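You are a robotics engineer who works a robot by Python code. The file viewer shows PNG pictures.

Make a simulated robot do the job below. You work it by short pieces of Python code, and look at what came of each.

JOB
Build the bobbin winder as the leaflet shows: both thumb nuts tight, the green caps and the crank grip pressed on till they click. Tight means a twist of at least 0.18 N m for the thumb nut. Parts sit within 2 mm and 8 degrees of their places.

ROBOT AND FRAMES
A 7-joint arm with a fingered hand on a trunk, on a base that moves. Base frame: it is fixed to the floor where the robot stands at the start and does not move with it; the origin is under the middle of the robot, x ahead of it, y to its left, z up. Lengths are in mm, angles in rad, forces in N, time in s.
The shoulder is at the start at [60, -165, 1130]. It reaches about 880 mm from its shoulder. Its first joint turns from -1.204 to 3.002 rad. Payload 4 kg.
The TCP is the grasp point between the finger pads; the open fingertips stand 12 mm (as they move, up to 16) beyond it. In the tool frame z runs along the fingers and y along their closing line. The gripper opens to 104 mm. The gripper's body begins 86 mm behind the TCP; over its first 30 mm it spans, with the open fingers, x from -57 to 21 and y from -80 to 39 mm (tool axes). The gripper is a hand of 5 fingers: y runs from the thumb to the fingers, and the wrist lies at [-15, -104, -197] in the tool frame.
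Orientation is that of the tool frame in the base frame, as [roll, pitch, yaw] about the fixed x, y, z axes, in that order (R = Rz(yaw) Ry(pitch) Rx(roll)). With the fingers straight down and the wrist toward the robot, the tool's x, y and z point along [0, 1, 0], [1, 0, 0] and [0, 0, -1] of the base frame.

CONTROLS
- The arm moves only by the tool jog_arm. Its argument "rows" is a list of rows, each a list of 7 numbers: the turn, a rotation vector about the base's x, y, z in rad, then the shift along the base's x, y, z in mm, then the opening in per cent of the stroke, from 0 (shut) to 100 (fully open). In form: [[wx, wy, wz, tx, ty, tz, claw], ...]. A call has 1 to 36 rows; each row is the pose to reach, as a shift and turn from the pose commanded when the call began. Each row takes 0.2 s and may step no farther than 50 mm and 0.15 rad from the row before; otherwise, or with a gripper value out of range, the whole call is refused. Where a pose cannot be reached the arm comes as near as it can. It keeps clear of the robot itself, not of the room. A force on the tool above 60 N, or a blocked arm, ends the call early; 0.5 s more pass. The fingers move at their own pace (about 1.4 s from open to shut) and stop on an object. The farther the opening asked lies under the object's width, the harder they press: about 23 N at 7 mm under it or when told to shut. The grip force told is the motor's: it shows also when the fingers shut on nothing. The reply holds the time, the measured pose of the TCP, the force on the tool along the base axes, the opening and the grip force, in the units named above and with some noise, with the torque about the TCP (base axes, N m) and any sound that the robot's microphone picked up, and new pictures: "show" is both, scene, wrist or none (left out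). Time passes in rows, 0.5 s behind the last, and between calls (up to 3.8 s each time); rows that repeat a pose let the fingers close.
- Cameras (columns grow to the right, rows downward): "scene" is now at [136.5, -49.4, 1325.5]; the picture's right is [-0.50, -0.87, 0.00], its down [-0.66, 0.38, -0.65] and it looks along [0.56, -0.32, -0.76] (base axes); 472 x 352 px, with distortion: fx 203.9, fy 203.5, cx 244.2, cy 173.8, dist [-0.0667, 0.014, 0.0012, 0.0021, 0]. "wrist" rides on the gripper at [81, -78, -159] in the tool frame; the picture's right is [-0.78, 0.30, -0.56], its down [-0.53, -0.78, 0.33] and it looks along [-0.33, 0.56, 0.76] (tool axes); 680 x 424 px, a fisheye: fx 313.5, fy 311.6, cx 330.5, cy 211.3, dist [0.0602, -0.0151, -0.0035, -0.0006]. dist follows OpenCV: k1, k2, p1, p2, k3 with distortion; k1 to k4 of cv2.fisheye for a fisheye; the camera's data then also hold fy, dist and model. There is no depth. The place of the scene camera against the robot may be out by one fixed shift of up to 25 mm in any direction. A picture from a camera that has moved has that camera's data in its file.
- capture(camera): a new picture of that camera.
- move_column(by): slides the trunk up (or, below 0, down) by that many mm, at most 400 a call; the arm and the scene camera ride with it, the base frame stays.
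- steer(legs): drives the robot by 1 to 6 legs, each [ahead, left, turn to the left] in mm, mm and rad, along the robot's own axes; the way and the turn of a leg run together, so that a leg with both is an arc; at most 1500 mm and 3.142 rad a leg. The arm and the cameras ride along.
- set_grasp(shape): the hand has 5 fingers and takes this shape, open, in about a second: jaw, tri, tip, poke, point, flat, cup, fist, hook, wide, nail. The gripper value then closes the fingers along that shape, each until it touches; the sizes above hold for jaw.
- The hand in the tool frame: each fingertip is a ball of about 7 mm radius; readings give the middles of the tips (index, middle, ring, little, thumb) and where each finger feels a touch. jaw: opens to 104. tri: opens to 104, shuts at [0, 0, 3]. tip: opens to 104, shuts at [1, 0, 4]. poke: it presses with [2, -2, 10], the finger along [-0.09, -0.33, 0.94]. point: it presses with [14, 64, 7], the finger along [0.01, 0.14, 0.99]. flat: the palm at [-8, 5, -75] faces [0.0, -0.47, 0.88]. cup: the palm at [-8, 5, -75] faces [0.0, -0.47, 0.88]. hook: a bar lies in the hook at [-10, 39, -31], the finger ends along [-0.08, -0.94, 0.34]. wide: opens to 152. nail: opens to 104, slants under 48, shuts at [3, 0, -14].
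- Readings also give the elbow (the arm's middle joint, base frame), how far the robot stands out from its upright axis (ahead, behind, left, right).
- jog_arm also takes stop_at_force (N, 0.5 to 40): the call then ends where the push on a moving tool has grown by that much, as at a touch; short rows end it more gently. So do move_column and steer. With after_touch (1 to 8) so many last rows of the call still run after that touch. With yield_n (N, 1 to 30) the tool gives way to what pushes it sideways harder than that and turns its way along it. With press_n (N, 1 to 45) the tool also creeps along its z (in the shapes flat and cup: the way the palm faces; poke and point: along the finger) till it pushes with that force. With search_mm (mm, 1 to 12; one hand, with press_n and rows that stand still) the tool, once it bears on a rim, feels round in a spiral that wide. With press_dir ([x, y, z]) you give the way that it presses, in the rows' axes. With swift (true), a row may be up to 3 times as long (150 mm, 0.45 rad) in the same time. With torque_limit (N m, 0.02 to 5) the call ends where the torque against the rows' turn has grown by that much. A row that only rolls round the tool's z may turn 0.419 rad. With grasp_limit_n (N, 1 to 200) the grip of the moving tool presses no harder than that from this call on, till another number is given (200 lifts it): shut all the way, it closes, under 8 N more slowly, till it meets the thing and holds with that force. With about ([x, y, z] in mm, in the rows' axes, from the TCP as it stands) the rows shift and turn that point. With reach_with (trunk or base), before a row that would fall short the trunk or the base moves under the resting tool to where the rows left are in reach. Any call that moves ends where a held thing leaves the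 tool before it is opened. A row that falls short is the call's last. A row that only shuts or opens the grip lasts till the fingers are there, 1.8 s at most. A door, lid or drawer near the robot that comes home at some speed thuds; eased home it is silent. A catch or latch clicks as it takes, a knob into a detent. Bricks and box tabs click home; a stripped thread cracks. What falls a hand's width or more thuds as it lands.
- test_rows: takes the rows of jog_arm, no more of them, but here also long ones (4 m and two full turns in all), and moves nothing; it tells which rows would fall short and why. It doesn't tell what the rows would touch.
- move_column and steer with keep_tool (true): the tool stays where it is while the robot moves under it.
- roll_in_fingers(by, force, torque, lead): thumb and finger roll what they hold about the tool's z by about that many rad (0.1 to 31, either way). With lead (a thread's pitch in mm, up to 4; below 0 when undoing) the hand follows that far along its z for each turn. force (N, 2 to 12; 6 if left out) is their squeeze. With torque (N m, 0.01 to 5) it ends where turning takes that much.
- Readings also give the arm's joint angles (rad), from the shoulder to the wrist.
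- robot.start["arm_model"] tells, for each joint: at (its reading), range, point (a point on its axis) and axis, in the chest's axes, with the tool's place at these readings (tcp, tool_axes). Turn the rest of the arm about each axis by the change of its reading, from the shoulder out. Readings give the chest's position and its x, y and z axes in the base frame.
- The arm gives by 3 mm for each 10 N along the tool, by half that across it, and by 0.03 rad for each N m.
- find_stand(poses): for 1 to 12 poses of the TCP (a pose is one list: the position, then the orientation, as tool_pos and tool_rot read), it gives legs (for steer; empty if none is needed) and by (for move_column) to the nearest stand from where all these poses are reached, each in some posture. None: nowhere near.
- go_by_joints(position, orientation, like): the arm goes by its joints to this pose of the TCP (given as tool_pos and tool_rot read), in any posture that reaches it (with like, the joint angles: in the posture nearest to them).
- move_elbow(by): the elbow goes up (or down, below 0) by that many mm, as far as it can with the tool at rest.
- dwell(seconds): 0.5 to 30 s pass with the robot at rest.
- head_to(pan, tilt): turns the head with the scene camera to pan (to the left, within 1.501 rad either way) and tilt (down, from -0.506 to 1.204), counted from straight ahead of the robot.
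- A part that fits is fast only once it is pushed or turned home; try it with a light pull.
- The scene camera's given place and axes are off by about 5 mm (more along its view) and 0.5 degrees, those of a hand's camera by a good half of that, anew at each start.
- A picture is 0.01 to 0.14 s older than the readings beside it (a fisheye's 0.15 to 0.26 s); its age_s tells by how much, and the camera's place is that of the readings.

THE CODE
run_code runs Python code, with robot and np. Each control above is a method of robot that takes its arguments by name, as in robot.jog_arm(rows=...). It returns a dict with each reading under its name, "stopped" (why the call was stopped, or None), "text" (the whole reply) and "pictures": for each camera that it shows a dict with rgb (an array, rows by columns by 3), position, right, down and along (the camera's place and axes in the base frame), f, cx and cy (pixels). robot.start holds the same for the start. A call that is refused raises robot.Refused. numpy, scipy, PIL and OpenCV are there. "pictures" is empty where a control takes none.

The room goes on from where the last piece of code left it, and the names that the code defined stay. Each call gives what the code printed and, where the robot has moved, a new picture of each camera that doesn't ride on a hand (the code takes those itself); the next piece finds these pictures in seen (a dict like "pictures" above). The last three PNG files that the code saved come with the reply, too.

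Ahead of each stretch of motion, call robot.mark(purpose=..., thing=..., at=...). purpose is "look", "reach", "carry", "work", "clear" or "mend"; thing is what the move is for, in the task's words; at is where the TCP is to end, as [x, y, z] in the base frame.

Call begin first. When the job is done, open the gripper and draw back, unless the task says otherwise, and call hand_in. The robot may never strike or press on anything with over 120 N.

Request:
begin()

```text
The code runs in /workdir/runs/start0.
time: 0.0
tool_pos: [435.8, 75.7, 1116.7]
tool_rot: [-3.14, -0.002, 1.57]
force: [0.1, 1.1, 0.2]
torque: [0.03, 0.0, -0.02]
finger_gap: 103.6
gripper_force: 0.1
shape: jaw
fingertips: [[6.0, 57.7, 1.6], [-11.4, 58.0, 4.1], [-27.8, 58.6, 0.3], [-42.8, 57.0, -18.6], [-0.2, -58.9, 1.9]]
joint angles: [1.778, 0.257, -1.169, 1.976, -1.878, 1.977, -1.573]
elbow: [384.0, -234.4, 1206.8]
trunk travel left (down, up): [-625.0, 285.0]
robot x, y, heading: [0.6, -0.4, -0.003]
stands out: [511.0, 240.0, 240.0, 302.0]
chest position: [2.7, -1.2, 1130.8]
chest axes: [[1.0, 0.0, -0.0026], [0.0, 1.0, 0.0012], [0.0026, -0.0012, 1.0]]
head pan, tilt: [-0.522, 0.867]
at 0 s; pictures: scene
```

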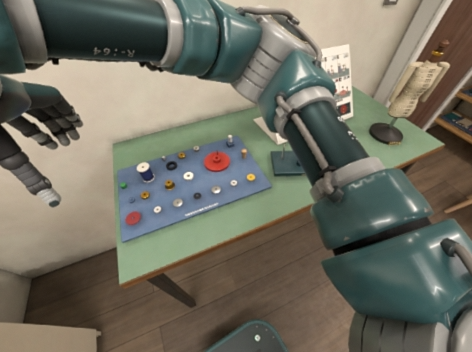

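```python
from PIL import Image
import cv2, json
print({k:(v if k not in('pictures','text') else None) for k,v in robot.start.items()})
def save(p,name,s=1):
    im=Image.fromarray(p['rgb'])
    if s!=1: im=im.resize((im.width*s,im.height*s),Image.LANCZOS)
    im.save(name)
r=robot.capture(camera='scene'); ps=r['pictures']['scene']; save(ps,'s.png',3)
r=robot.capture(camera='wrist'); pw=r['pictures']['wrist']; save(pw,'w.png',2)
print({k:v for k,v in ps.items() if k!='rgb'})
print({k:v for k,v in pw.items() if k!='rgb'})
print(r.keys())
```

```text
{'stopped': None, 'text': None, 'time': 0.0, 'tool_pos': [435.8, 75.7, 1116.7], 'tool_rot': [-3.14, -0.002, 1.57], 'force': [0.1, 1.1, 0.2], 'torque': [0.03, 0.0, -0.02], 'finger_gap': 103.6, 'gripper_force': 0.1, 'shape': 'jaw', 'fingertips': [[6.0, 57.7, 1.6], [-11.4, 58.0, 4.1], [-27.8, 58.6, 0.3], [-42.8, 57.0, -18.6], [-0.2, -58.9, 1.9]], 'joint angles': [1.778, 0.257, -1.169, 1.976, -1.878, 1.977, -1.573], 'elbow': [384.0, -234.4, 1206.8], 'trunk travel left (down, up)': [-625.0, 285.0], 'robot x, y, heading': [0.6, -0.4, -0.003], 'stands out': [511.0, 240.0, 240.0, 302.0], 'chest position': [2.7, -1.2, 1130.8], 'chest axes': [[1.0, 0.0, -0.0026], [0.0, 1.0, 0.0012], [0.0026, -0.0012, 1.0]], 'head pan, tilt': [-0.522, 0.867], 'pictures': None, 'arm_model': {'at': [1.77901, 0.25709, -1.16937, 1.97641, -1.8778, 1.97781, -1.57289], 'range': [[-1.15192, 2.96706], [-0.40143, 2.56563], [-2.56563, 2.56563], [0.03491, 2.51327], [-2.86234, 2.86234], [-2.00713, 2.00713], [-3.00197, 3.00197]], 'point': [[57.1, -93.6, 0.2], [57.1, -163.6, 0.3], [153.5, -189.5, 20.9], [381.6, -232.2, 77.7], [375.8, -135.8, 117.1], [324.0, 64.2, 185.7], [357.3, 64.1, 141.9]], 'axis': [[0.0, -1.0, 0.0012], [0.2092, -0.0012, -0.9779], [0.9457, -0.2541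, 0.2026], [-0.2897, -0.3768, 0.8798], [-0.2379, 0.9188, 0.3151], [-0.7962, 0.0014, -0.6051], [0.6051, -0.0011, -0.7962]], 'slides': [False, False, False, False, False, False, False], 'tcp': [429.2, 78.9, -11.1], 'tool_axes': [[0.0001, 1.0, -0.0013], [1.0, -0.0001, 0.0041], [0.0041, -0.0013, -1.0]]}}
{'position': array([ 136.5,  -49.4, 1325.5]), 'right': array([-4.986e-01, -8.669e-01,  2.000e-04]), 'down': array([-0.6625,  0.3809, -0.645 ]), 'along': array([ 0.559 , -0.3217, -0.7642]), 'f': 203.9, 'cx': 244.2, 'cy': 173.8, 'fy': 203.5, 'dist': array([-0.0667,  0.014 ,  0.0012,  0.0021,  0.    ]), 'model': 'radial', 'age_s': 0.109}
{'position': array([ 357.6,  157.4, 1276.2]), 'right': array([ 0.2962, -0.7777,  0.5546]), 'down': array([-0.7768, -0.534 , -0.3338]), 'along': array([ 0.5557, -0.3319, -0.7623]), 'f': 313.5, 'cx': 330.5, 'cy': 211.3, 'fy': 311.6, 'dist': array([ 0.0602, -0.0151, -0.0035, -0.0006]), 'model': 'fisheye', 'age_s': 0.216}
dict_keys(['stopped', 'text', 'taken', 'pictures'])
at 0 s; pictures: s.png, w.png
```

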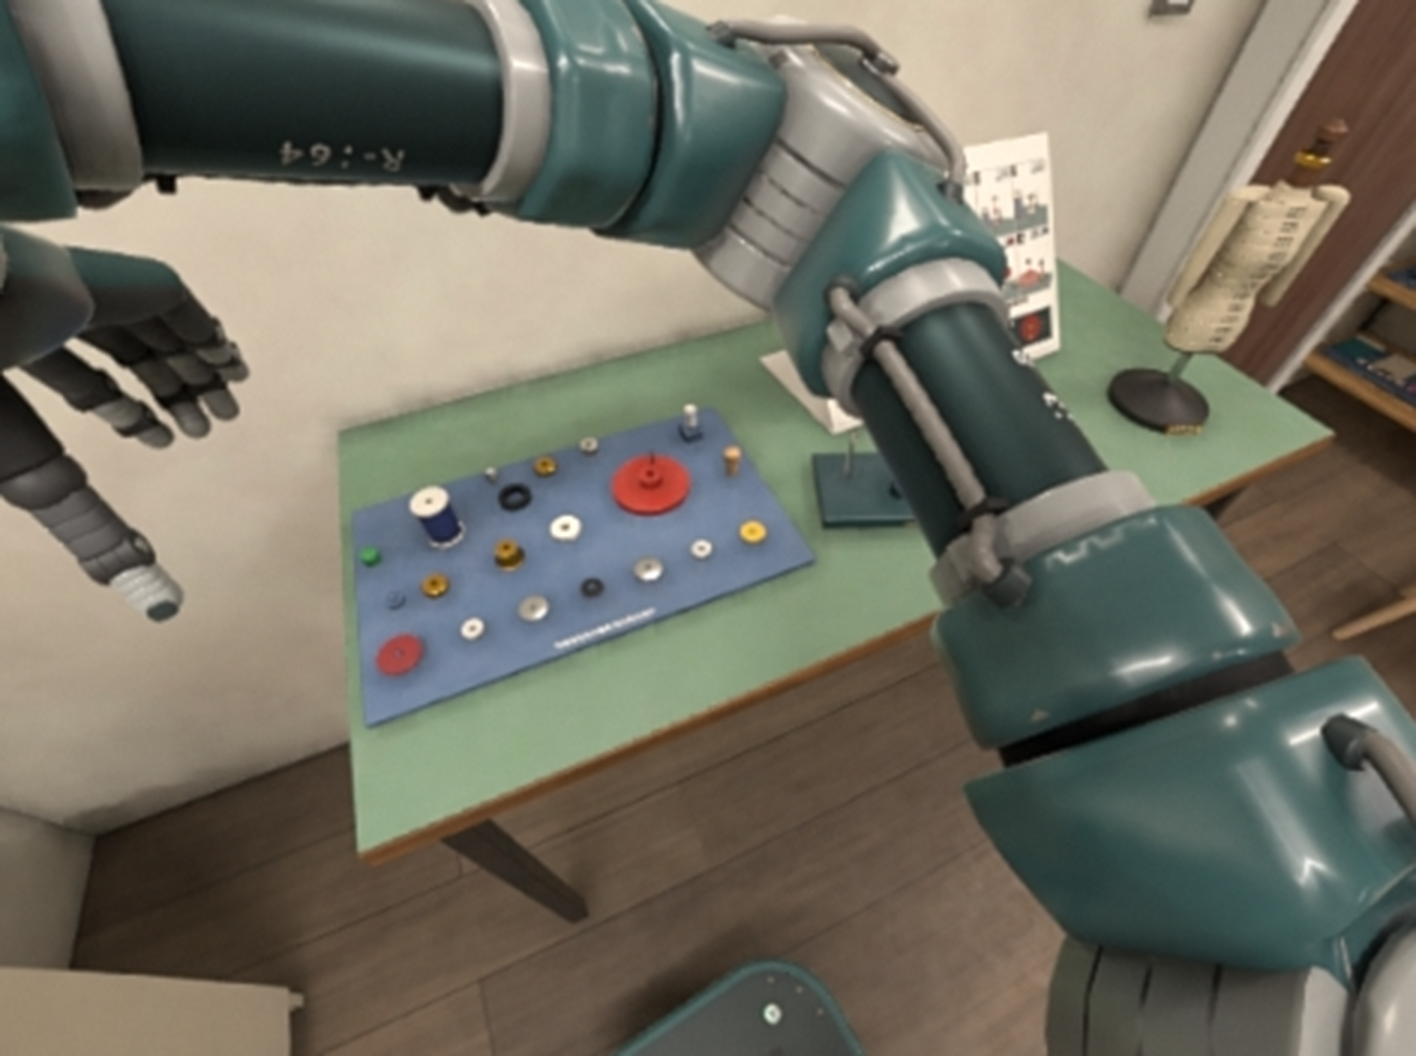

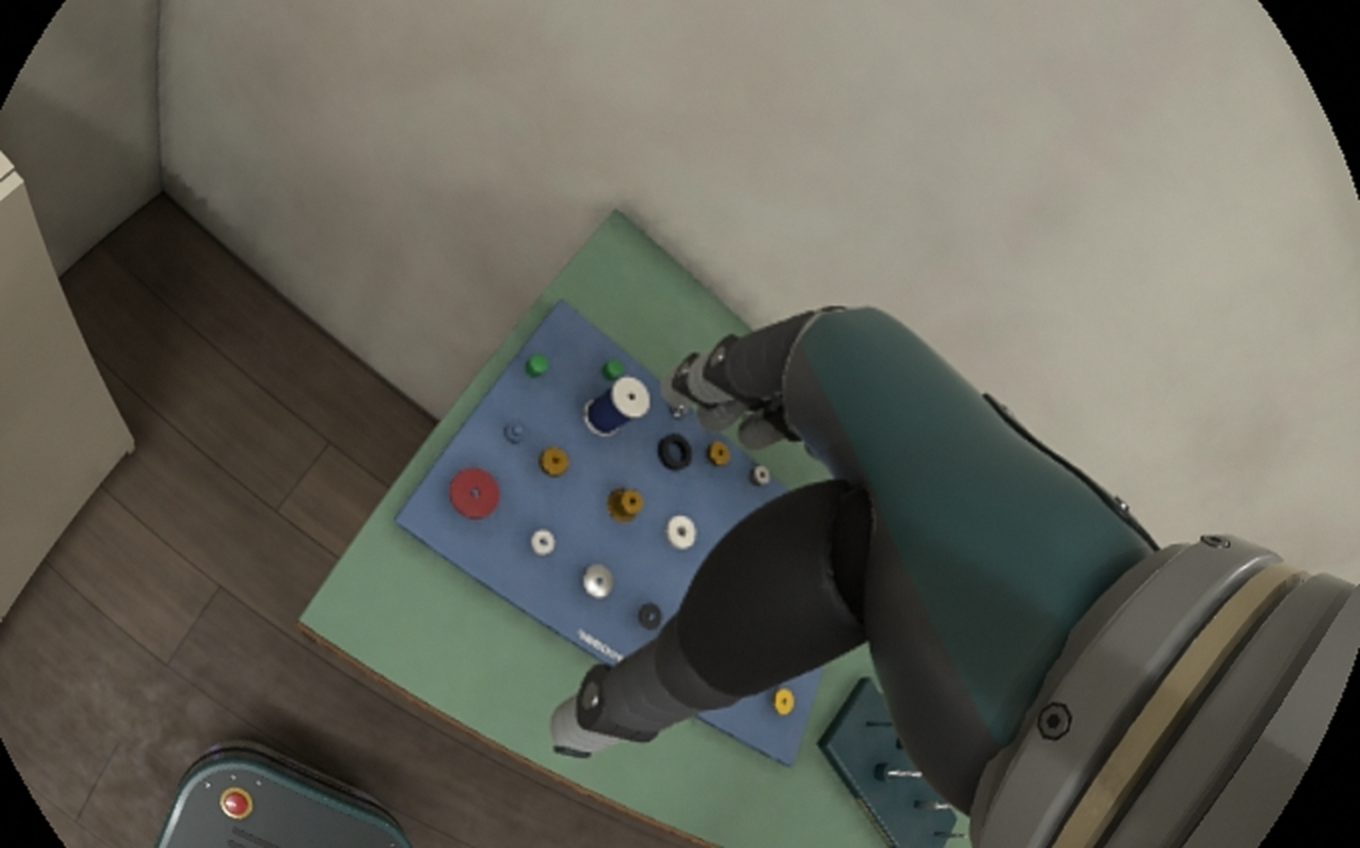

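```python
from scipy.spatial.transform import Rotation as Rot
np.set_printoptions(precision=2,suppress=True,linewidth=150)
def camR(p): 
    M=np.stack([p['right'],p['down'],p['along']],1)
    U,S,Vt=np.linalg.svd(M); return U@Vt
def Kof(p): return np.array([[p['f'],0,p['cx']],[0,p['fy'],p['cy']],[0,0,1.]])
def rays(p,uv):
    uv=np.array(uv,float).reshape(-1,1,2)
    if p['model']=='fisheye':
        x=(uv[:,0,0]-p['cx'])/p['f']; y=(uv[:,0,1]-p['cy'])/p['fy']
        td=np.hypot(x,y); th=td.copy(); k=p['dist']
        for i in range(20):
            t2=th*th
            f=th*(1+k[0]*t2+k[1]*t2**2+k[2]*t2**3+k[3]*t2**4)-td
            df=1+3*k[0]*t2+5*k[1]*t2**2+7*k[2]*t2**3+9*k[3]*t2**4
            th-=f/df
        s=np.sin(th)/np.maximum(td,1e-9)
        d=np.stack([x*s,y*s,np.cos(th)],1)
    else:
        n=cv2.undistortPointsIter(uv,Kof(p),np.array(p['dist']),None,None,(3,50,1e-9)).reshape(-1,2)
        d=np.c_[n,np.ones(len(n))]; d/=np.linalg.norm(d,axis=1)[:,None]
    return d@camR(p).T
def proj(p,P):
    P=np.array(P,float).reshape(-1,3)
    c=(P-p['position'])@camR(p)
    if p['model']=='fisheye':
        r=np.hypot(c[:,0],c[:,1]); th=np.arctan2(r,c[:,2]); k=p['dist']; t2=th*th
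        td=th*(1+k[0]*t2+k[1]*t2**2+k[2]*t2**3+k[3]*t2**4)
        s=td/np.maximum(r,1e-9)
        return np.stack([p['f']*c[:,0]*s+p['cx'],p['fy']*c[:,1]*s+p['cy']],1)
    return cv2.projectPoints(c,np.zeros(3),np.zeros(3),Kof(p),np.array(p['dist']))[0].reshape(-1,2)
def onz(p,uv,z):
    d=rays(p,uv); t=(z-p['position'][2])/d[:,2]
    return p['position']+d*t[:,None]
def tri(obs):
    A=np.zeros((3,3));b=np.zeros(3);L=[]
    for p,uv in obs:
        d=rays(p,uv)[0]; M=np.eye(3)-np.outer(d,d); A+=M;b+=M@p['position'];L.append((M,p['position']))
    X=np.linalg.solve(A,b)
    return X,np.array([np.linalg.norm(M@(X-o)) for M,o in L])
def U(u,v,s): return ((u+.5)/s-.5,(v+.5)/s-.5)
ps0,pw0=ps,pw
for n,a,b in [('tcorner_near',(360,855),(300,622)),('tcorner_far',(338,432),(616,209)),('mat nl',(366,724),(396,520)),('mat nr',(815,561),(793,767)),('mat fl',(352,511),(561,299)),('red',(400,654),(475,493)),('white',(472,628),(542,542)),('yellow',(752,532),(784,701)),('spool',(429,500),(631,397)),('bob',(566,527),(681,532))]:
    print(n,tri([(ps,U(*a,3)),(pw,U(*b,2))]))
```

```text
tcorner_near (array([381.38, 157.8 , 788.76]), array([9.06, 9.06]))
tcorner_far (array([896.29, 102.33, 818.6 ]), array([1.48, 1.48]))
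mat nl (array([482.68, 130.44, 804.99]), array([6.55, 6.55]))
mat nr (array([ 441.91, -328.91,  786.81]), array([3.89, 3.89]))
mat fl (array([740.59, 102.89, 820.05]), array([2.92, 2.92]))
red (array([531.39,  87.11, 815.17]), array([5.41, 5.41]))
white (array([525.68,  19.59, 813.46]), array([4.22, 4.22]))
yellow (array([ 501.58, -283.46,  799.51]), array([2.5, 2.5]))
spool (array([659.84,  14.7 , 865.15]), array([1.88, 1.88]))
bob (array([ 606.13, -104.43,  805.92]), array([2.07, 2.07]))
at 0 s; pictures: none, as the robot has not moved
```

```python
for n,a in [('leaf br',(1059,351)),('stand l',(760,359)),('stand front',(833,434)),('plate fl',(811,457)),('plate nl',(823,527)),('dummy',(1158,400)),('table nr',(1334,435)),('table fr',(1058,259)),('tnl',(360,855)),('tfl',(338,432)),('mat fr',(715,408)),('mat nr',(815,561)),('red',(651,486))]:
    print(n,onz(ps,U(*a,3),800))
d=rays(ps,U(1046,133,3)); print(d)
for z in (950,1000,1050,1100): print(onz(ps,U(1046,133,3),z))
for n,a in [('plate fl',(866,678)),('plate nl',(819,745)),('mat nr',(793,767)),('mat nl',(396,520)),('mat fl',(561,299)),('tnl',(300,622)),('tfl',(616,209))]:
    print(n,onz(pw,U(*a,2),800))
im=Image.fromarray(ps['rgb']).crop((240,30,400,190)).resize((1120,1120),Image.BICUBIC); im.save('c.png')
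```

```text
leaf br [[ 571.24 -868.26  800.  ]]
stand l [[ 773.42 -460.24  800.  ]]
stand front [[ 586.44 -455.56  800.  ]]
plate fl [[ 565.23 -406.61  800.  ]]
plate nl [[ 465.28 -353.89  800.  ]]
dummy [[ 420.28 -899.62  800.  ]]
table nr [[  250.91 -1056.12   800.  ]]
table fr [[  777.29 -1109.93   800.  ]]
tnl [[369.56 159.31 800.  ]]
tfl [[921.67 108.21 800.  ]]
mat fr [[ 707.65 -349.2   800.  ]]
mat nr [[ 430.76 -319.02  800.  ]]
red [[ 618.88 -213.88  800.  ]]
[[ 0.56 -0.79 -0.25]]
[[  961.27 -1210.33   950.  ]]
[[  851.45 -1055.75  1000.  ]]
[[ 741.63 -901.16 1050.  ]]
[[ 631.8  -746.58 1100.  ]]
plate fl [[ 568.43 -404.73  800.  ]]
plate nl [[ 474.08 -350.12  800.  ]]
mat nr [[ 442.42 -319.94  800.  ]]
mat nl [[489.22 125.75 800.  ]]
mat fl [[760.88  98.74 800.  ]]
tnl [[387.33 151.76 800.  ]]
tfl [[920.35  99.32 800.  ]]
at 0 s; pictures: c.png
```

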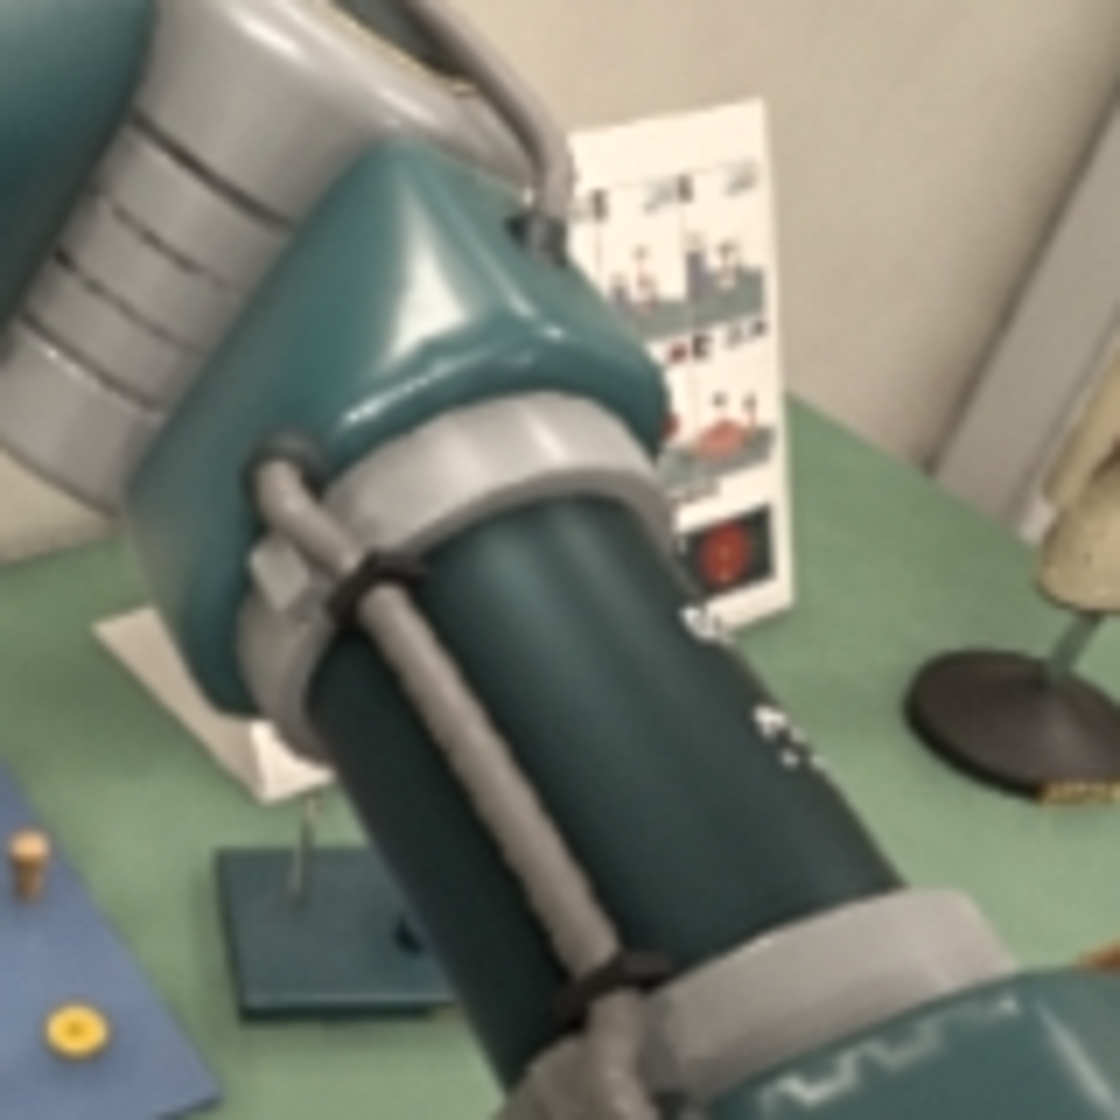

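```python
from PIL import ImageDraw
def Rm(rpy): return Rot.from_euler('xyz',rpy).as_matrix()
def rv(v): return Rot.from_rotvec(v).as_matrix()
R0=np.array([[0,1,0],[1,0,0],[0,0,-1.]])
def Rz(deg): return rv([0,0,np.radians(deg)])
def Ry(deg): return rv([0,np.radians(deg),0])
def Rx(deg): return rv([np.radians(deg),0,0])
S={'p':np.array(robot.start['tool_pos']),'R':Rm(robot.start['tool_rot']),'claw':100.,'last':robot.start}
# camera in tool frame
Rt=Rm(robot.start['tool_rot']); 
camT_p=Rt.T@(pw0['position']-S['p']); camT_R=Rt.T@camR(pw0)
print(camT_p,camT_R)
def vcam(p,R):
    q=dict(pw0); q['position']=p+R@camT_p; M=R@camT_R; q['right'],q['down'],q['along']=M.T; return q
LF=np.array([[586,-455,800],[571,-868,800],[722,-872,1059],[737,-459,1059.]])
def outline(q,P,n=10):
    pts=np.vstack([np.linspace(P[i],P[(i+1)%len(P)],n) for i in range(len(P))]); return proj(q,pts)
im=Image.fromarray(pw0['rgb']).resize((1360,848)); d=ImageDraw.Draw(im)
cands={'red':(np.array([400,-690,1070.]),Rz(-20)@Ry(-20)@R0),'blue':(np.array([400,-660,1070.]),Rz(10)@Ry(-5)@R0),'yellow':(np.array([420,-660,1070.]),Rz(-10)@Ry(-25)@Rx(-20)@R0)}
for c,(C,R) in cands.items():
    p=C-R@camT_p; print(c,p)
    d.line([tuple(x) for x in outline(vcam(p,R),LF)*2],fill=c,width=2)
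im.save('c.png')
```

```text
[  81.96  -78.52 -159.21] [[-0.78 -0.54 -0.33]
 [ 0.3  -0.78  0.56]
 [-0.56  0.33  0.76]]
red [ 492.47 -810.87  947.25]
blue [ 504.93 -724.72  918.24]
yellow [ 517.85 -810.75  993.  ]
at 0 s; pictures: c.png
```

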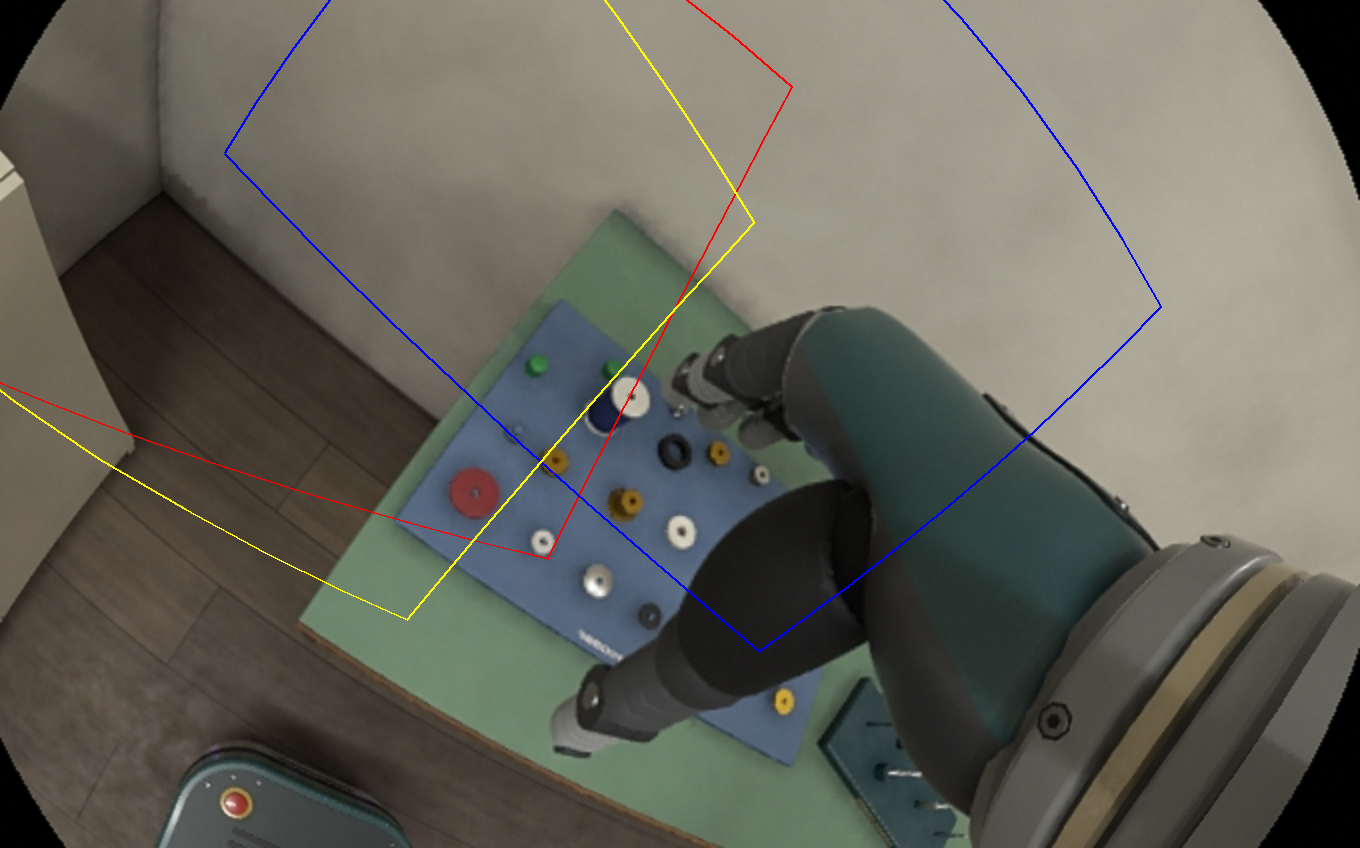

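```python
import pickle
from scipy.interpolate import CubicSpline, PchipInterpolator
LOG=[]; PICS={}
def meas(r=None):
    r=r or S['last']; return np.array(r['tool_pos'],float),Rm(r['tool_rot'])
def brief(r):
    p,R=meas(r)
    s=f"t={r['time']} pos={p} cmd-err={p-S['p']} rotErr={np.degrees(Rot.from_matrix(R@S['R'].T).as_rotvec())} F={r['force']} T={r['torque']} gap={r['finger_gap']} gf={r['gripper_force']} stop={r['stopped']}"
    known=('time','tool_pos','tool_rot','force:','torque:','finger_gap','gripper_force','shape','fingertips','joint angles','elbow','trunk travel','robot x','stands out','chest','head pan')
    ex=[l for l in r['text'].split('\n') if l.strip() and not l.startswith(known)]
    print(s+(' | '+' | '.join(ex) if ex else ''))
def mkrows(poses):
    return [list(map(float,np.r_[Rot.from_matrix(R@S['R'].T).as_rotvec(),np.array(p)-S['p'],c])) for p,R,c in poses]
def send(poses,quiet=False,**kw):
    rows=mkrows(poses)
    r=robot.jog_arm(rows=rows,**kw); S['last']=r; LOG.append(r)
    S['claw']=poses[-1][2]
    if r['stopped'] or kw.get('press_n') or kw.get('yield_n'):
        S['p'],S['R']=meas(r)
    else:
        S['p'],S['R']=np.array(poses[-1][0],float),poses[-1][1]
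    if not quiet: brief(r)
    return r
def path(wps,v=38.,w=0.11,ease=True):
    # wps: list of (p,R,claw); smooth path from the commanded pose
    P=[S['p']];V=[np.zeros(3)];C=[S['claw']];Rl=S['R']
    for p,R,c in wps:
        P.append(np.array(p,float)); R=Rl if R is None else R; Rl=R
        V.append(Rot.from_matrix(R@S['R'].T).as_rotvec()); C.append(C[-1] if c is None else c)
    P=np.array(P);V=np.array(V);C=np.array(C,float)
    seg=np.maximum(np.maximum(np.linalg.norm(np.diff(P,axis=0),axis=1)/v,np.linalg.norm(np.diff(V,axis=0),axis=1)/w),0.3)
    s=np.r_[0,np.cumsum(seg)]
    f=PchipInterpolator(s,np.c_[P,V,C]) if len(s)>2 else (lambda t: np.c_[P,V,C][0]+np.outer(np.array(t)/s[-1],np.c_[P,V,C][1]-np.c_[P,V,C][0]))
    ss=np.linspace(0,s[-1],400); X=f(ss)
    ds=np.maximum(np.maximum(np.linalg.norm(np.diff(X[:,:3],axis=0),axis=1)/v,np.linalg.norm(np.diff(X[:,3:6],axis=0),axis=1)/w),1e-6)
    L=np.r_[0,np.cumsum(ds)]
    n=int(np.ceil(L[-1]+(1.2 if ease else 0))); n=max(n,1)
    wt=np.ones(n)
    if ease and n>2: wt[0]=0.5; wt[-1]=0.3
    if ease and n>5: wt[-2]=0.75
    u=np.cumsum(wt)/wt.sum()*L[-1]
    X=f(np.interp(u,L,ss)); X[-1]=np.r_[P[-1],V[-1],C[-1]]
    return [(x[:3],rv(x[3:6])@S['R'],float(np.clip(x[6],0,100))) for x in X]
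def go(wps,v=38.,w=0.11,**kw):
    poses=path(wps,v,w)
    while poses:
        r=send(poses[:36],**kw); poses=poses[36:]
        if r['stopped']: break
    return r
def test(wps):
    print(robot.test_rows(rows=mkrows([(p,R,50) for p,R,c in wps]))['text'])
def snap(name=None,n=4,cam='wrist'):
    L=[robot.capture(camera=cam)['pictures'][cam] for i in range(n)]
    p=dict(L[-1]); p['avg']=np.mean([q['rgb'].astype(np.float32) for q in L],0); p['rgb']=np.clip(p['avg']+.5,0,255).astype(np.uint8)
    for k in ('position','right','down','along'): p[k]=np.mean([q[k] for q in L],0)
    p['tcp']=meas(); p['tips']=S['last'].get('fingertips'); p['cmd']=(S['p'].copy(),S['R'].copy())
    p['spread']=np.std([q['position'] for q in L],0)
    if name: PICS[name]=p
    return p
robot.mark(purpose='look',thing='leaflet and the parts on the mat',at=[610,-90,940])
test([([610,-90,940],R0,100),([560,-330,940],R0,100),([500,-600,960],Ry(-10)@R0,100)])
r=go([([610,-90,940],R0,100)])
p=snap('m1',6); save(p,'w.png',2); print(p['spread'],p['position'])
```

```text
would fall short: row 3 (row 3: joint 7 at its end (1 is at the shoulder); short by 117.0 mm and 0.07 rad; another posture of the arm reaches the last pose; with reach_with the robot looks for a place from which the rows are in reach)
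fingertips at the last pose, as now bent (base frame): [[556.0, -592.0, 968.0], [557.0, -609.0, 967.0], [556.0, -626.0, 971.0], [551.0, -641.0, 989.0], [440.0, -598.0, 948.0]]
t=3.1 pos=[607.9 -88.3 940.5] cmd-err=[-2.1  1.7  0.5] rotErr=[-0.11 -0.09  0.07] F=[0.1, 0.1, -0.2] T=[-0.04, 0.03, 0.0] gap=103.6 gf=0.1 stop=None | joints allow a turn about the tool's z of: [2.793, -0.698]
[0. 0. 0.] [ 529.    -6.2 1100.3]
at 3 s; pictures: scene, w.png
```

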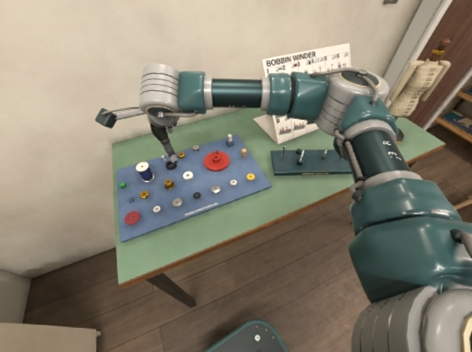

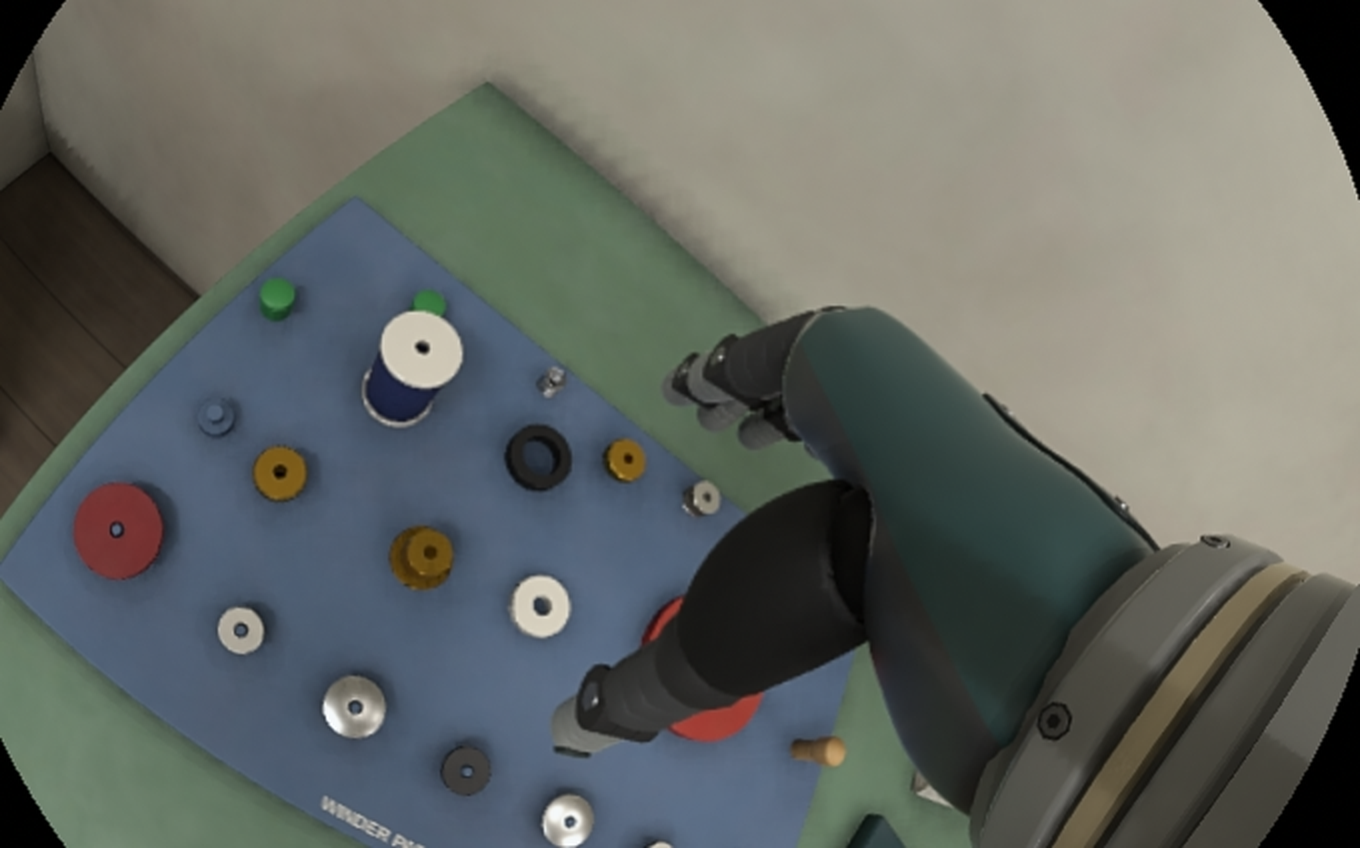

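```python
AM=robot.start['arm_model']; q0=np.array(AM['at']); JP=np.array(AM['point']); JA=np.array(AM['axis']); JA/=np.linalg.norm(JA,axis=1)[:,None]; JR=np.array(AM['range'])
T0p=np.array(AM['tcp']); T0R=np.array(AM['tool_axes']).T
def chest(r=None):
    r=r or S['last']; return np.array(r['chest position']),np.array(r['chest axes']).T
def fk(q,ch=None):
    cp,cR=ch or chest()
    R=np.eye(3);t=np.zeros(3);pts=[];axs=[]
    for i in range(7):
        pts.append(R@JP[i]+t);axs.append(R@JA[i])
        Ri=rv(JA[i]*(q[i]-q0[i])); t=t+R@(JP[i]-Ri@JP[i]); R=R@Ri
    return cR@(R@T0p+t)+cp,cR@R@T0R,np.array(pts)@cR.T+cp,np.array(axs)@cR.T
def ik(p,R,q,ch=None,it=60,reg=0.05):
    q=np.array(q,float)
    for k in range(it):
        x,Rx_,pts,axs=fk(q,ch)
        e=np.r_[(p-x)/300,Rot.from_matrix(R@Rx_.T).as_rotvec()]
        J=np.vstack([np.cross(axs,x-pts).T/300,axs.T])
        Jp=J.T@np.linalg.inv(J@J.T+1e-4*np.eye(6))
        mid=JR.mean(1); half=(JR[:,1]-JR[:,0])/2; g=-((q-mid)/half)**5
        dq=Jp@e+(np.eye(7)-Jp@J)@g*reg
        dq*=min(1,0.3/np.abs(dq).max())
        q=np.clip(q+dq,JR[:,0],JR[:,1])
    x,Rx_,pts,axs=fk(q,ch)
    return q,np.linalg.norm(p-x),np.linalg.norm(Rot.from_matrix(R@Rx_.T).as_rotvec()),pts
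qq=np.array(S['last']['joint angles']); print(qq, fk(qq)[0], fk(qq)[2], S['last']['elbow'])
print(S['last']['text'])
for p_ in ([560,-330,940],[500,-480,940],[500,-600,960],[500,-720,960],[500,-480,840]):
  for yaw in (-60,-30,0,30,60):
    q,e,er,pts=ik(np.array(p_,float),Rz(yaw)@R0,qq); print(p_,yaw,q,round(e,1),round(er,2),pts[3])
```

```text
[ 1.56  0.71 -1.52  1.79 -2.15  1.32 -2.  ] [604.56 -86.61 942.42] [[  60.3   -96.3  1126.71]
 [  60.3  -166.3  1126.64]
 [ 137.46 -232.9  1125.96]
 [ 330.72 -373.36 1125.31]
 [ 396.67 -292.68 1129.83]
 [ 499.38 -100.97 1139.26]
 [ 532.67 -101.13 1095.45]] [329.1, -370.5, 1125.6]
time: 3.1
tool_pos: [607.9, -88.3, 940.5]
tool_rot: [3.14, 0.002, 1.572]
force: [0.1, 0.1, -0.2]
torque: [-0.04, 0.03, 0.0]
finger_gap: 103.6
gripper_force: 0.1
shape: jaw
fingertips: [[6.0, 57.7, 1.6], [-11.4, 58.0, 4.1], [-27.8, 58.6, 0.3], [-42.8, 57.0, -18.6], [-0.2, -58.9, 1.9]]
joint angles: [1.564, 0.712, -1.524, 1.791, -2.152, 1.319, -2.002]
elbow: [329.1, -370.5, 1125.6]
joints allow a turn about the tool's z of: [2.793, -0.698]
trunk travel left (down, up): [-625.0, 285.0]
robot x, y, heading: [0.6, -0.4, -0.003]
stands out: [683.0, 240.0, 240.0, 441.0]
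chest position: [3.2, -2.7, 1126.9]
chest axes: [[1.0, 0.0, -0.0029], [0.0, 1.0, 0.0024], [0.0029, -0.0024, 1.0]]
head pan, tilt: [-0.522, 0.867]
[560, -330, 940] -60 [ 1.71  1.04 -1.72  1.8  -2.14  1.67 -1.36] 0.0 0.0 [ 247.02 -450.2  1149.89]
[560, -330, 940] -30 [ 1.59  1.2  -1.56  1.88 -2.17  1.37 -1.88] 0.0 0.0 [ 200.86 -476.52 1128.55]
[560, -330, 940] 0 [ 1.54  1.3  -1.5   1.83 -1.93  1.06 -2.53] 0.0 0.0 [ 169.4  -488.93 1123.8 ]
[560, -330, 940] 30 [ 1.31  1.28 -1.21  1.65 -1.52  1.05 -3.  ] 12.9 0.34 [ 173.54 -486.64 1102.91]
[560, -330, 940] 60 [ 1.02  0.99 -0.62  1.32 -1.49  1.52 -3.  ] 38.3 1.0 [ 235.85 -444.25 1037.61]
[500, -480, 940] -60 [ 1.54  1.42 -1.51  1.81 -2.21  1.52 -1.7 ] 0.0 0.0 [ 131.17 -499.43 1125.38]
[500, -480, 940] -30 [ 1.46  1.55 -1.43  1.81 -2.05  1.16 -2.26] 0.0 0.0 [  88.3  -505.73 1125.99]
[500, -480, 940] 0 [ 1.44  1.59 -1.41  1.68 -1.64  0.96 -3.  ] 0.7 0.02 [  75.33 -506.55 1127.4 ]
[500, -480, 940] 30 [ 1.22  1.47 -1.13  1.39 -1.23  1.13 -3.  ] 31.7 0.83 [ 111.52 -502.85 1116.3 ]
[500, -480, 940] 60 [ 1.09  1.12 -0.62  0.94 -1.41  1.68 -3.  ] 54.1 1.41 [ 208.16 -467.22 1066.78]
[500, -600, 960] -60 [ 1.55  1.47 -1.46  1.48 -2.15  1.35 -2.04] 0.0 0.0 [ 115.9  -502.32 1127.4 ]
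[500, -600, 960] -30 [ 1.5   1.55 -1.41  1.44 -1.86  1.08 -2.67] 0.0 0.0 [  87.6  -505.79 1127.54]
[500, -600, 960] 0 [ 1.44  1.51 -1.32  1.21 -1.42  1.06 -3.  ] 18.6 0.48 [ 100.2  -504.54 1125.9 ]
[500, -600, 960] 30 [ 1.39  1.18 -0.93  0.57 -1.41  1.5  -3.  ] 50.0 1.3 [ 203.26 -475.08 1111.77]
[500, -600, 960] 60 [ 1.74  0.8  -1.24  0.03 -1.44  1.8  -3.  ] 143.6 1.85 [ 306.42 -396.99 1173.64]
[500, -720, 960] -60 [ 1.6   1.37 -1.5   0.97 -2.03  1.15 -2.42] 0.0 0.0 [ 148.51 -495.25 1130.4 ]
[500, -720, 960] -30 [ 1.59  1.39 -1.47  0.84 -1.63  1.02 -3.  ] 6.6 0.17 [ 141.26 -497.11 1129.67]
[500, -720, 960] 0 [ 1.61  1.15 -1.19  0.33 -1.47  1.31 -3.  ] 70.4 1.02 [ 215.81 -469.03 1139.79]
[500, -720, 960] 30 [ 1.68  1.11 -1.15  0.41 -1.49  1.58 -2.92] 152.5 1.41 [ 227.11 -462.17 1151.81]
[500, -720, 960] 60 [ 1.85  0.97 -1.14  0.21 -1.71  1.86 -3.  ] 192.7 1.85 [ 256.52 -437.3  1190.34]
[500, -480, 840] -60 [ 1.33  1.39 -1.56  1.77 -2.32  1.32 -1.55] 0.0 0.0 [ 138.29 -497.25 1106.92]
[500, -480, 840] -30 [ 1.26  1.51 -1.51  1.78 -2.21  0.93 -2.09] 0.0 0.0 [  97.74 -504.64 1115.38]
[500, -480, 840] 0 [ 1.25  1.55 -1.51  1.65 -1.69  0.67 -2.99] 0.0 0.0 [  85.76 -505.85 1119.03]
[500, -480, 840] 30 [ 0.79  1.41 -0.91  1.34 -1.2   0.94 -3.  ] 36.5 0.95 [ 117.61 -499.68 1086.95]
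[500, -480, 840] 60 [ 0.93  1.05 -0.61  0.81 -1.41  1.54 -3.  ] 60.6 1.58 [ 213.79 -455.32 1032.24]
at 3 s; pictures: none, as the robot has not moved
```

```python
mask=np.ones((848,1360),np.uint8)
cv2.fillPoly(mask,[np.array([(655,375),(800,300),(870,300),(1160,540),(1360,560),(1360,848),(960,848),(860,660),(660,750),(545,765),(545,700),(700,540),(790,470),(700,440)])],0)
yy,xx=np.mgrid[:848,:1360]; mask[np.hypot(xx-662,yy-423)>715]=0
def lfpts(u0=0,u1=1,v0=0,v1=1,n=9):
    return np.array([LF[0]+(LF[1]-LF[0])*u+(LF[3]-LF[0])*v for u in np.linspace(u0,u1,n) for v in np.linspace(v0,v1,n)])
def vis(p,R,P):
    uv=proj(vcam(p,R),P)*2; ok=(uv[:,0]>=5)&(uv[:,0]<1355)&(uv[:,1]>=5)&(uv[:,1]<843)
    o=np.zeros(len(P)); o[ok]=mask[uv[ok,1].astype(int),uv[ok,0].astype(int)]; return o.mean()
nL=np.array([-0.866,0.03,0.5]); cL=LF.mean(0)
rng=np.random.default_rng(0); res=[]
Pl=lfpts(0.03,0.97,0.03,0.88)
for i in range(30000):
    C=cL+nL*rng.uniform(240,290)+np.array([0,rng.uniform(-30,90),rng.uniform(-30,30)])
    R=rv(rng.uniform(-1.5,1.5,3))@R0
    p=C-R@camT_p
    if p[2]<930 or p[1]<-770 or (p-cL)@nL<90: continue
    v_=vis(p,R,Pl)
    if v_>0.93: res.append((v_,p,R,C))
print(len(res)); out=[]
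for v_,p,R,C in res:
    q,e,er,pts=ik(p,R,qq,it=30)
    mg=np.minimum(q-JR[:,0],JR[:,1]-q).min()
    if e<1 and mg>0.15: out.append((np.linalg.norm(Rot.from_matrix(R@(Rz(-30)@R0).T).as_rotvec())-5*v_,v_,p,R,C,q))
out.sort(key=lambda x:x[0])
for o in out[:10]: print(round(o[1],2),o[2],np.degrees(Rot.from_matrix(o[3]@R0.T).as_rotvec()),o[4],round((o[4]-cL)@nL),o[5])
```

```text
7
at 3 s; pictures: none, as the robot has not moved
```

```python
def search(u0,u1,v0,v1,dist,N=12000,Rref=Rz(-30)@R0,show=6,clear=60):
    Pl=lfpts(u0,u1,v0,v1,7); c=Pl.mean(0); res=[]
    for i in range(N):
        C=c+nL*rng.uniform(*dist)+np.array([0,rng.uniform(-40,100),rng.uniform(-30,30)])
        R=rv(rng.uniform(-1.3,1.3,3))@R0
        p=C-R@camT_p
        f=p+R@np.array([0,65,10.])
        if min(p[2],f[2])<900 or p[1]<-780 or min((p-cL)@nL,(f-cL)@nL)<clear: continue
        v_=vis(p,R,Pl)
        if v_>0.95: res.append((v_,p,R,C))
    out=[]
    for v_,p,R,C in res:
        q,e,er,pts=ik(p,R,qq,it=25)
        mg=np.minimum(q-JR[:,0],JR[:,1]-q).min()
        if e<1 and er<0.01 and mg>0.1: out.append((np.linalg.norm(Rot.from_matrix(R@Rref.T).as_rotvec())-5*v_,v_,p,R,C,q))
    out.sort(key=lambda x:x[0]); print(len(res),len(out))
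    for o in out[:show]: print(round(o[1],2),o[2],np.degrees(Rot.from_matrix(o[3]@R0.T).as_rotvec()),o[4],round(np.linalg.norm(o[4]-c)),o[5])
    return out
oL=search(0.02,0.55,0.03,0.88,(210,260))
oR=search(0.45,0.98,0.03,0.88,(210,260))
```

```text
15 5
0.96 [ 517.45 -627.11  964.81] [ -6.69 -27.32 -25.84] [ 425.33 -489.26 1068.44] 284 [ 1.42  1.71 -1.54  1.61 -2.35  0.46 -2.25]
0.96 [ 542.32 -608.86  956.02] [ -6.38 -28.9  -19.19] [ 433.27 -479.66 1054.24] 273 [ 1.38  1.66 -1.55  1.57 -2.32  0.35 -2.33]
0.96 [ 514.78 -595.36  924.84] [ 10.48 -27.42 -43.63] [ 440.23 -480.05 1064.04] 273 [ 1.36  1.7  -1.59  1.69 -2.52  0.54 -1.62]
0.96 [ 513.97 -629.66  904.32] [ 31.06 -31.74 -56.83] [ 426.36 -551.3  1060.57] 267 [ 1.34  1.7  -1.69  1.53 -2.53  0.31 -1.19]
0.96 [ 526.88 -624.69  904.63] [ 39.07 -32.29 -61.2 ] [ 432.82 -562.63 1064.42] 263 [ 1.31  1.67 -1.67  1.51 -2.51  0.28 -1.04]
4 1
0.98 [ 500.29 -746.13  905.04] [ 27.44 -34.39 -69.87] [ 436.73 -651.4  1063.84] 273 [ 1.28  1.6  -1.62  1.19 -2.23  0.32 -1.41]
at 3 s; pictures: none, as the robot has not moved
```

```python
robot.mark(purpose='look',thing='leaflet and the parts on the mat',at=[590,-330,940])
r=go([([590,-330,940],Rz(-25)@R0,100)])
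p=snap('m2',6); save(p,'w.png',2)
```

```text
t=5.2 pos=[ 586.1 -328.7  940.5] cmd-err=[-3.9  1.3  0.5] rotErr=[ 0.12 -0.16  0.2 ] F=[-0.1, 0.8, -0.3] T=[0.02, 0.02, -0.02] gap=103.6 gf=0.0 stop=None | joints allow a turn about the tool's z of: [2.618, -0.698]
at 5 s; pictures: scene, w.png
```

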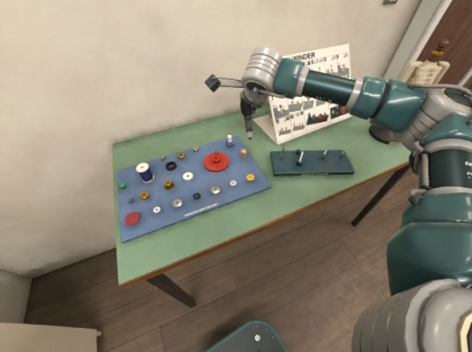

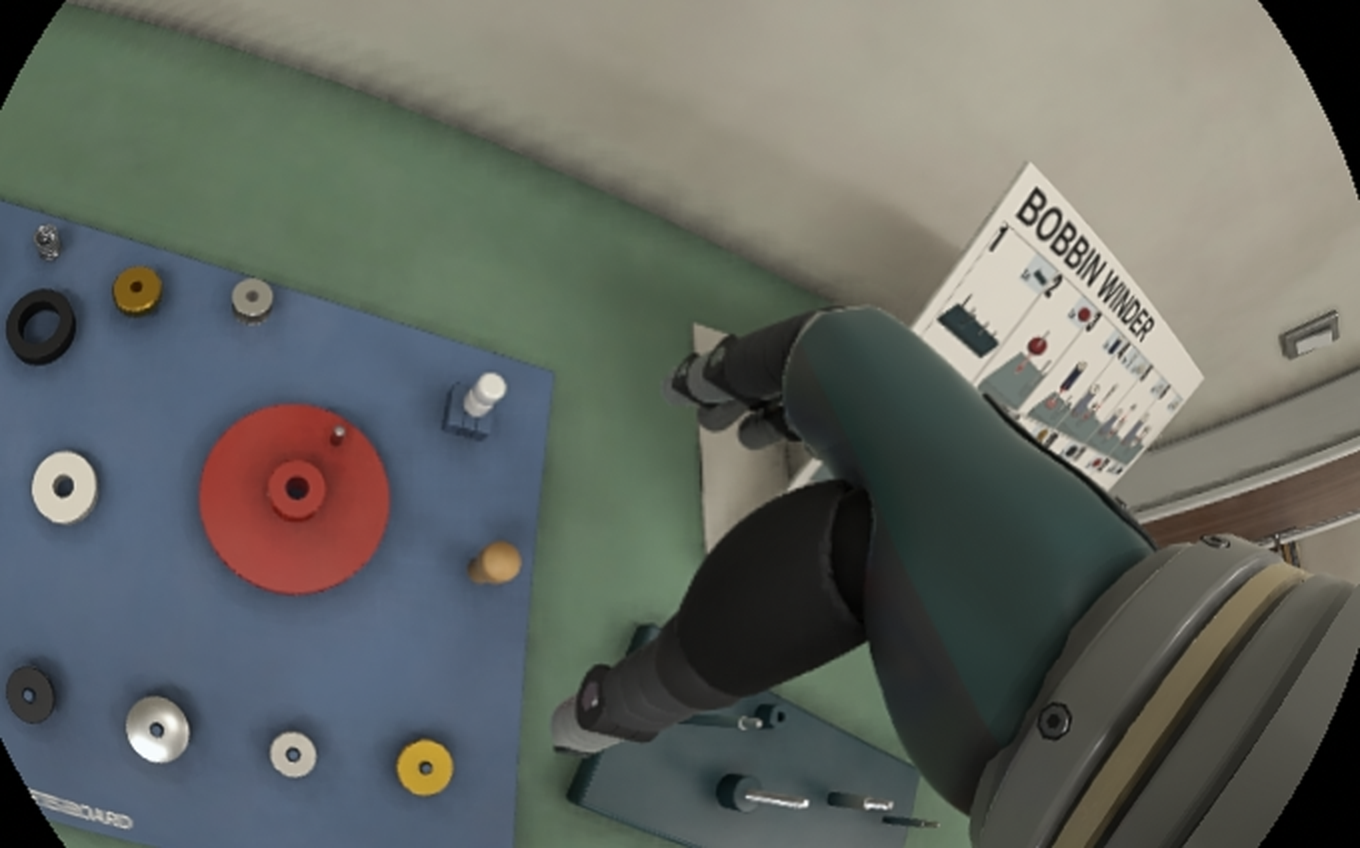

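```python
s2=snap('s2',8,'scene'); save(s2,'s.png',3)
m1,m2=PICS['m1'],PICS['m2']
for n,a,b in [('ring',(538,457),(40,326)),('nutA',(628,458),(136,286)),('steel',(707,497),(252,296)),('white',(541,606),(63,486)),('black',(467,771),(28,695)),('disc',(569,821),(157,730)),('spring',(557,376),(46,237)),('grip',(831,751),(501,562))]:
    print(n,tri([(m1,U(*a,2)),(m2,U(*b,2))]))
print(tri([(m1,U(489,82,2)),(pw0,U(616,209,2))]))
print(tri([(m1,U(357,196,2)),(pw0,U(561,299,2))]))
print(tri([(m1,U(117,530,2)),(pw0,U(475,493,2))]))
```

```text
ring (array([686.09, -79.21, 793.22]), array([0.42, 0.42]))
nutA (array([ 712.84, -126.22,  801.62]), array([0.42, 0.42]))
steel (array([ 720.77, -186.46,  800.85]), array([0.56, 0.56]))
white (array([ 611.65, -114.88,  794.52]), array([0.22, 0.22]))
black (array([ 519.44, -110.62,  799.02]), array([0.33, 0.33]))
disc (array([ 513.18, -170.95,  798.14]), array([0.37, 0.37]))
spring (array([732.11, -65.75, 801.08]), array([1.52, 1.52]))
grip (array([ 597.95, -321.81,  819.31]), array([0.46, 0.46]))
(array([947.57,  96.52, 776.76]), array([0.16, 0.16]))
(array([772.48,  96.83, 784.88]), array([0.93, 0.93]))
(array([540.38,  80.3 , 800.55]), array([1.46, 1.46]))
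at 5 s; pictures: s.png
```

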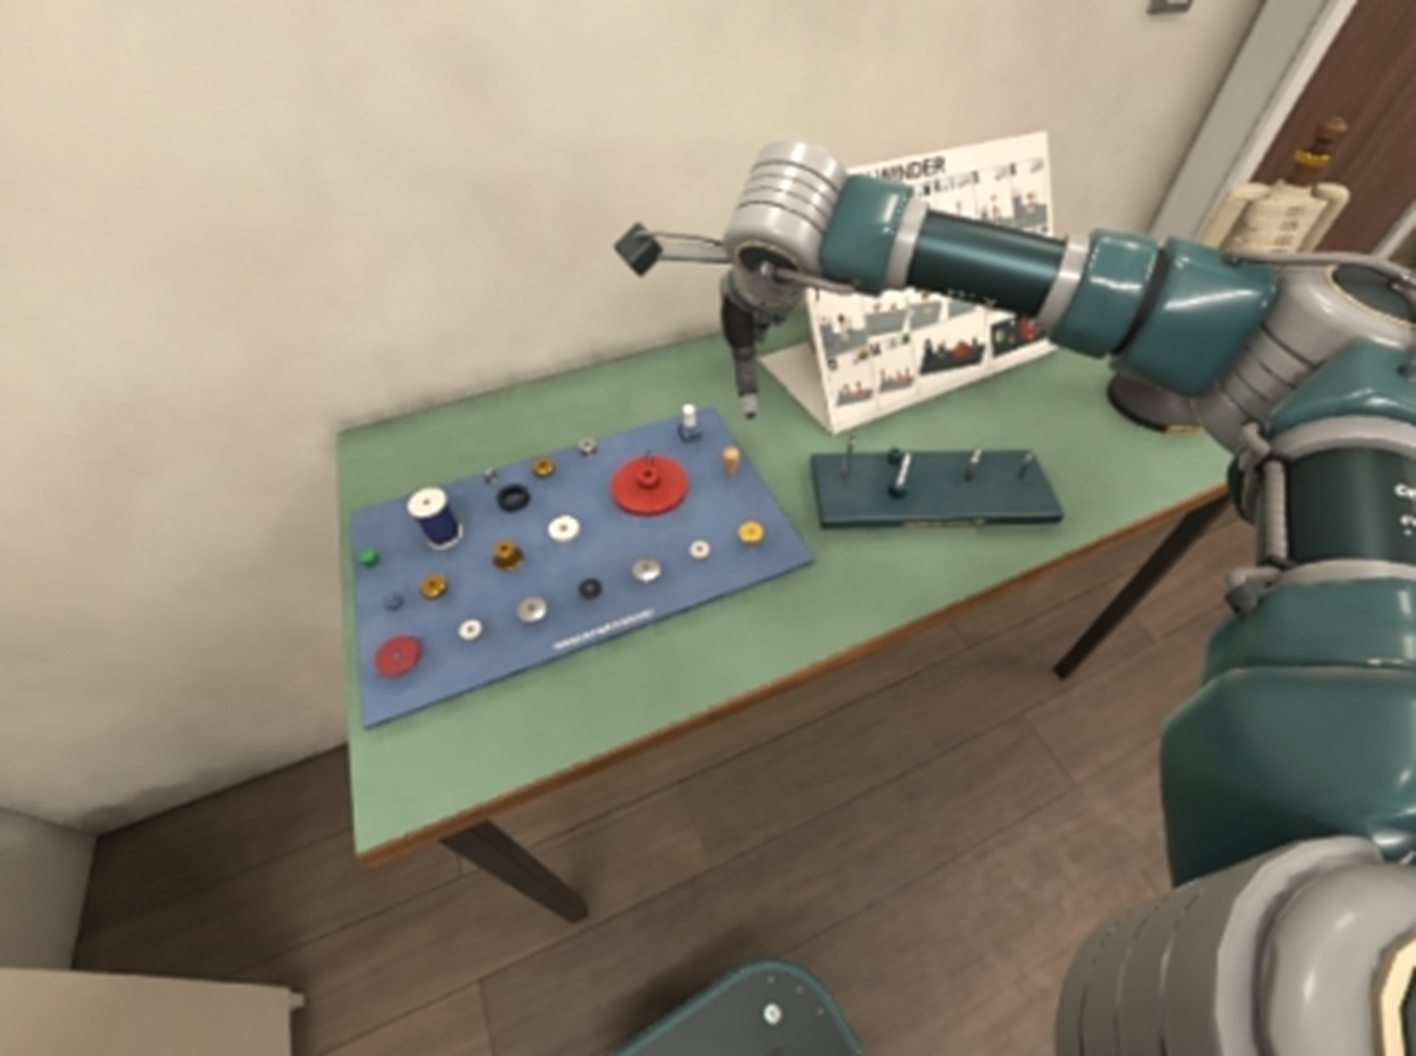

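```python
print('TR',tri([(s2,U(1046,131,3)),(m2,U(1204,378,2))]))
print('TL',tri([(seen['scene'],(262.3,59)),(m2,U(1029,162,2))]))
print('stand back',tri([(s2,U(759,360,3)),(m2,U(694,322,2))]))
for n,a,b in [('p2top',(907,455),(806,801)),('p3top',(978,451),(891,805)),('p4top',(1031,452),(939,824)),('p1top',(852,434),(758,722)),('sock',(895,453),(777,716)),('pl nl',(821,523),(578,800))]:
    print(n,tri([(s2,U(*a,3)),(m2,U(*b,2))]))
for z in (790,):
  for n,a in [('leaf bl',(835,434)),('plate fl',(811,455)),('plate nl',(821,529)),('plate nr',(1062,521)),('plate fr',(1031,453))]:
    print(n,onz(s2,U(*a,3),z))
```

```text
TR (array([ 734.54, -895.93, 1049.62]), array([4.07, 4.07]))
TL (array([ 751.68, -480.71, 1049.86]), array([5.66, 5.66]))
stand back (array([ 781.37, -467.61,  793.13]), array([2.48, 2.48]))
p2top (array([ 467.88, -465.54,  858.  ]), array([1.7, 1.7]))
p3top (array([ 441.96, -554.13,  844.68]), array([2.03, 2.03]))
p4top (array([ 411.82, -611.24,  841.76]), array([2.31, 2.31]))
p1top (array([ 516.56, -424.53,  870.02]), array([2.3, 2.3]))
sock (array([ 509.69, -493.92,  812.26]), array([0.73, 0.73]))
pl nl (array([ 477.05, -366.88,  791.06]), array([4.04, 4.04]))
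leaf bl [[ 592.79 -467.    790.  ]]
plate fl [[ 575.61 -417.07  790.  ]]
plate nl [[ 469.64 -357.7   790.  ]]
plate nr [[ 338.77 -608.82  790.  ]]
plate fr [[ 438.35 -665.73  790.  ]]
at 5 s; pictures: none, as the robot has not moved
```

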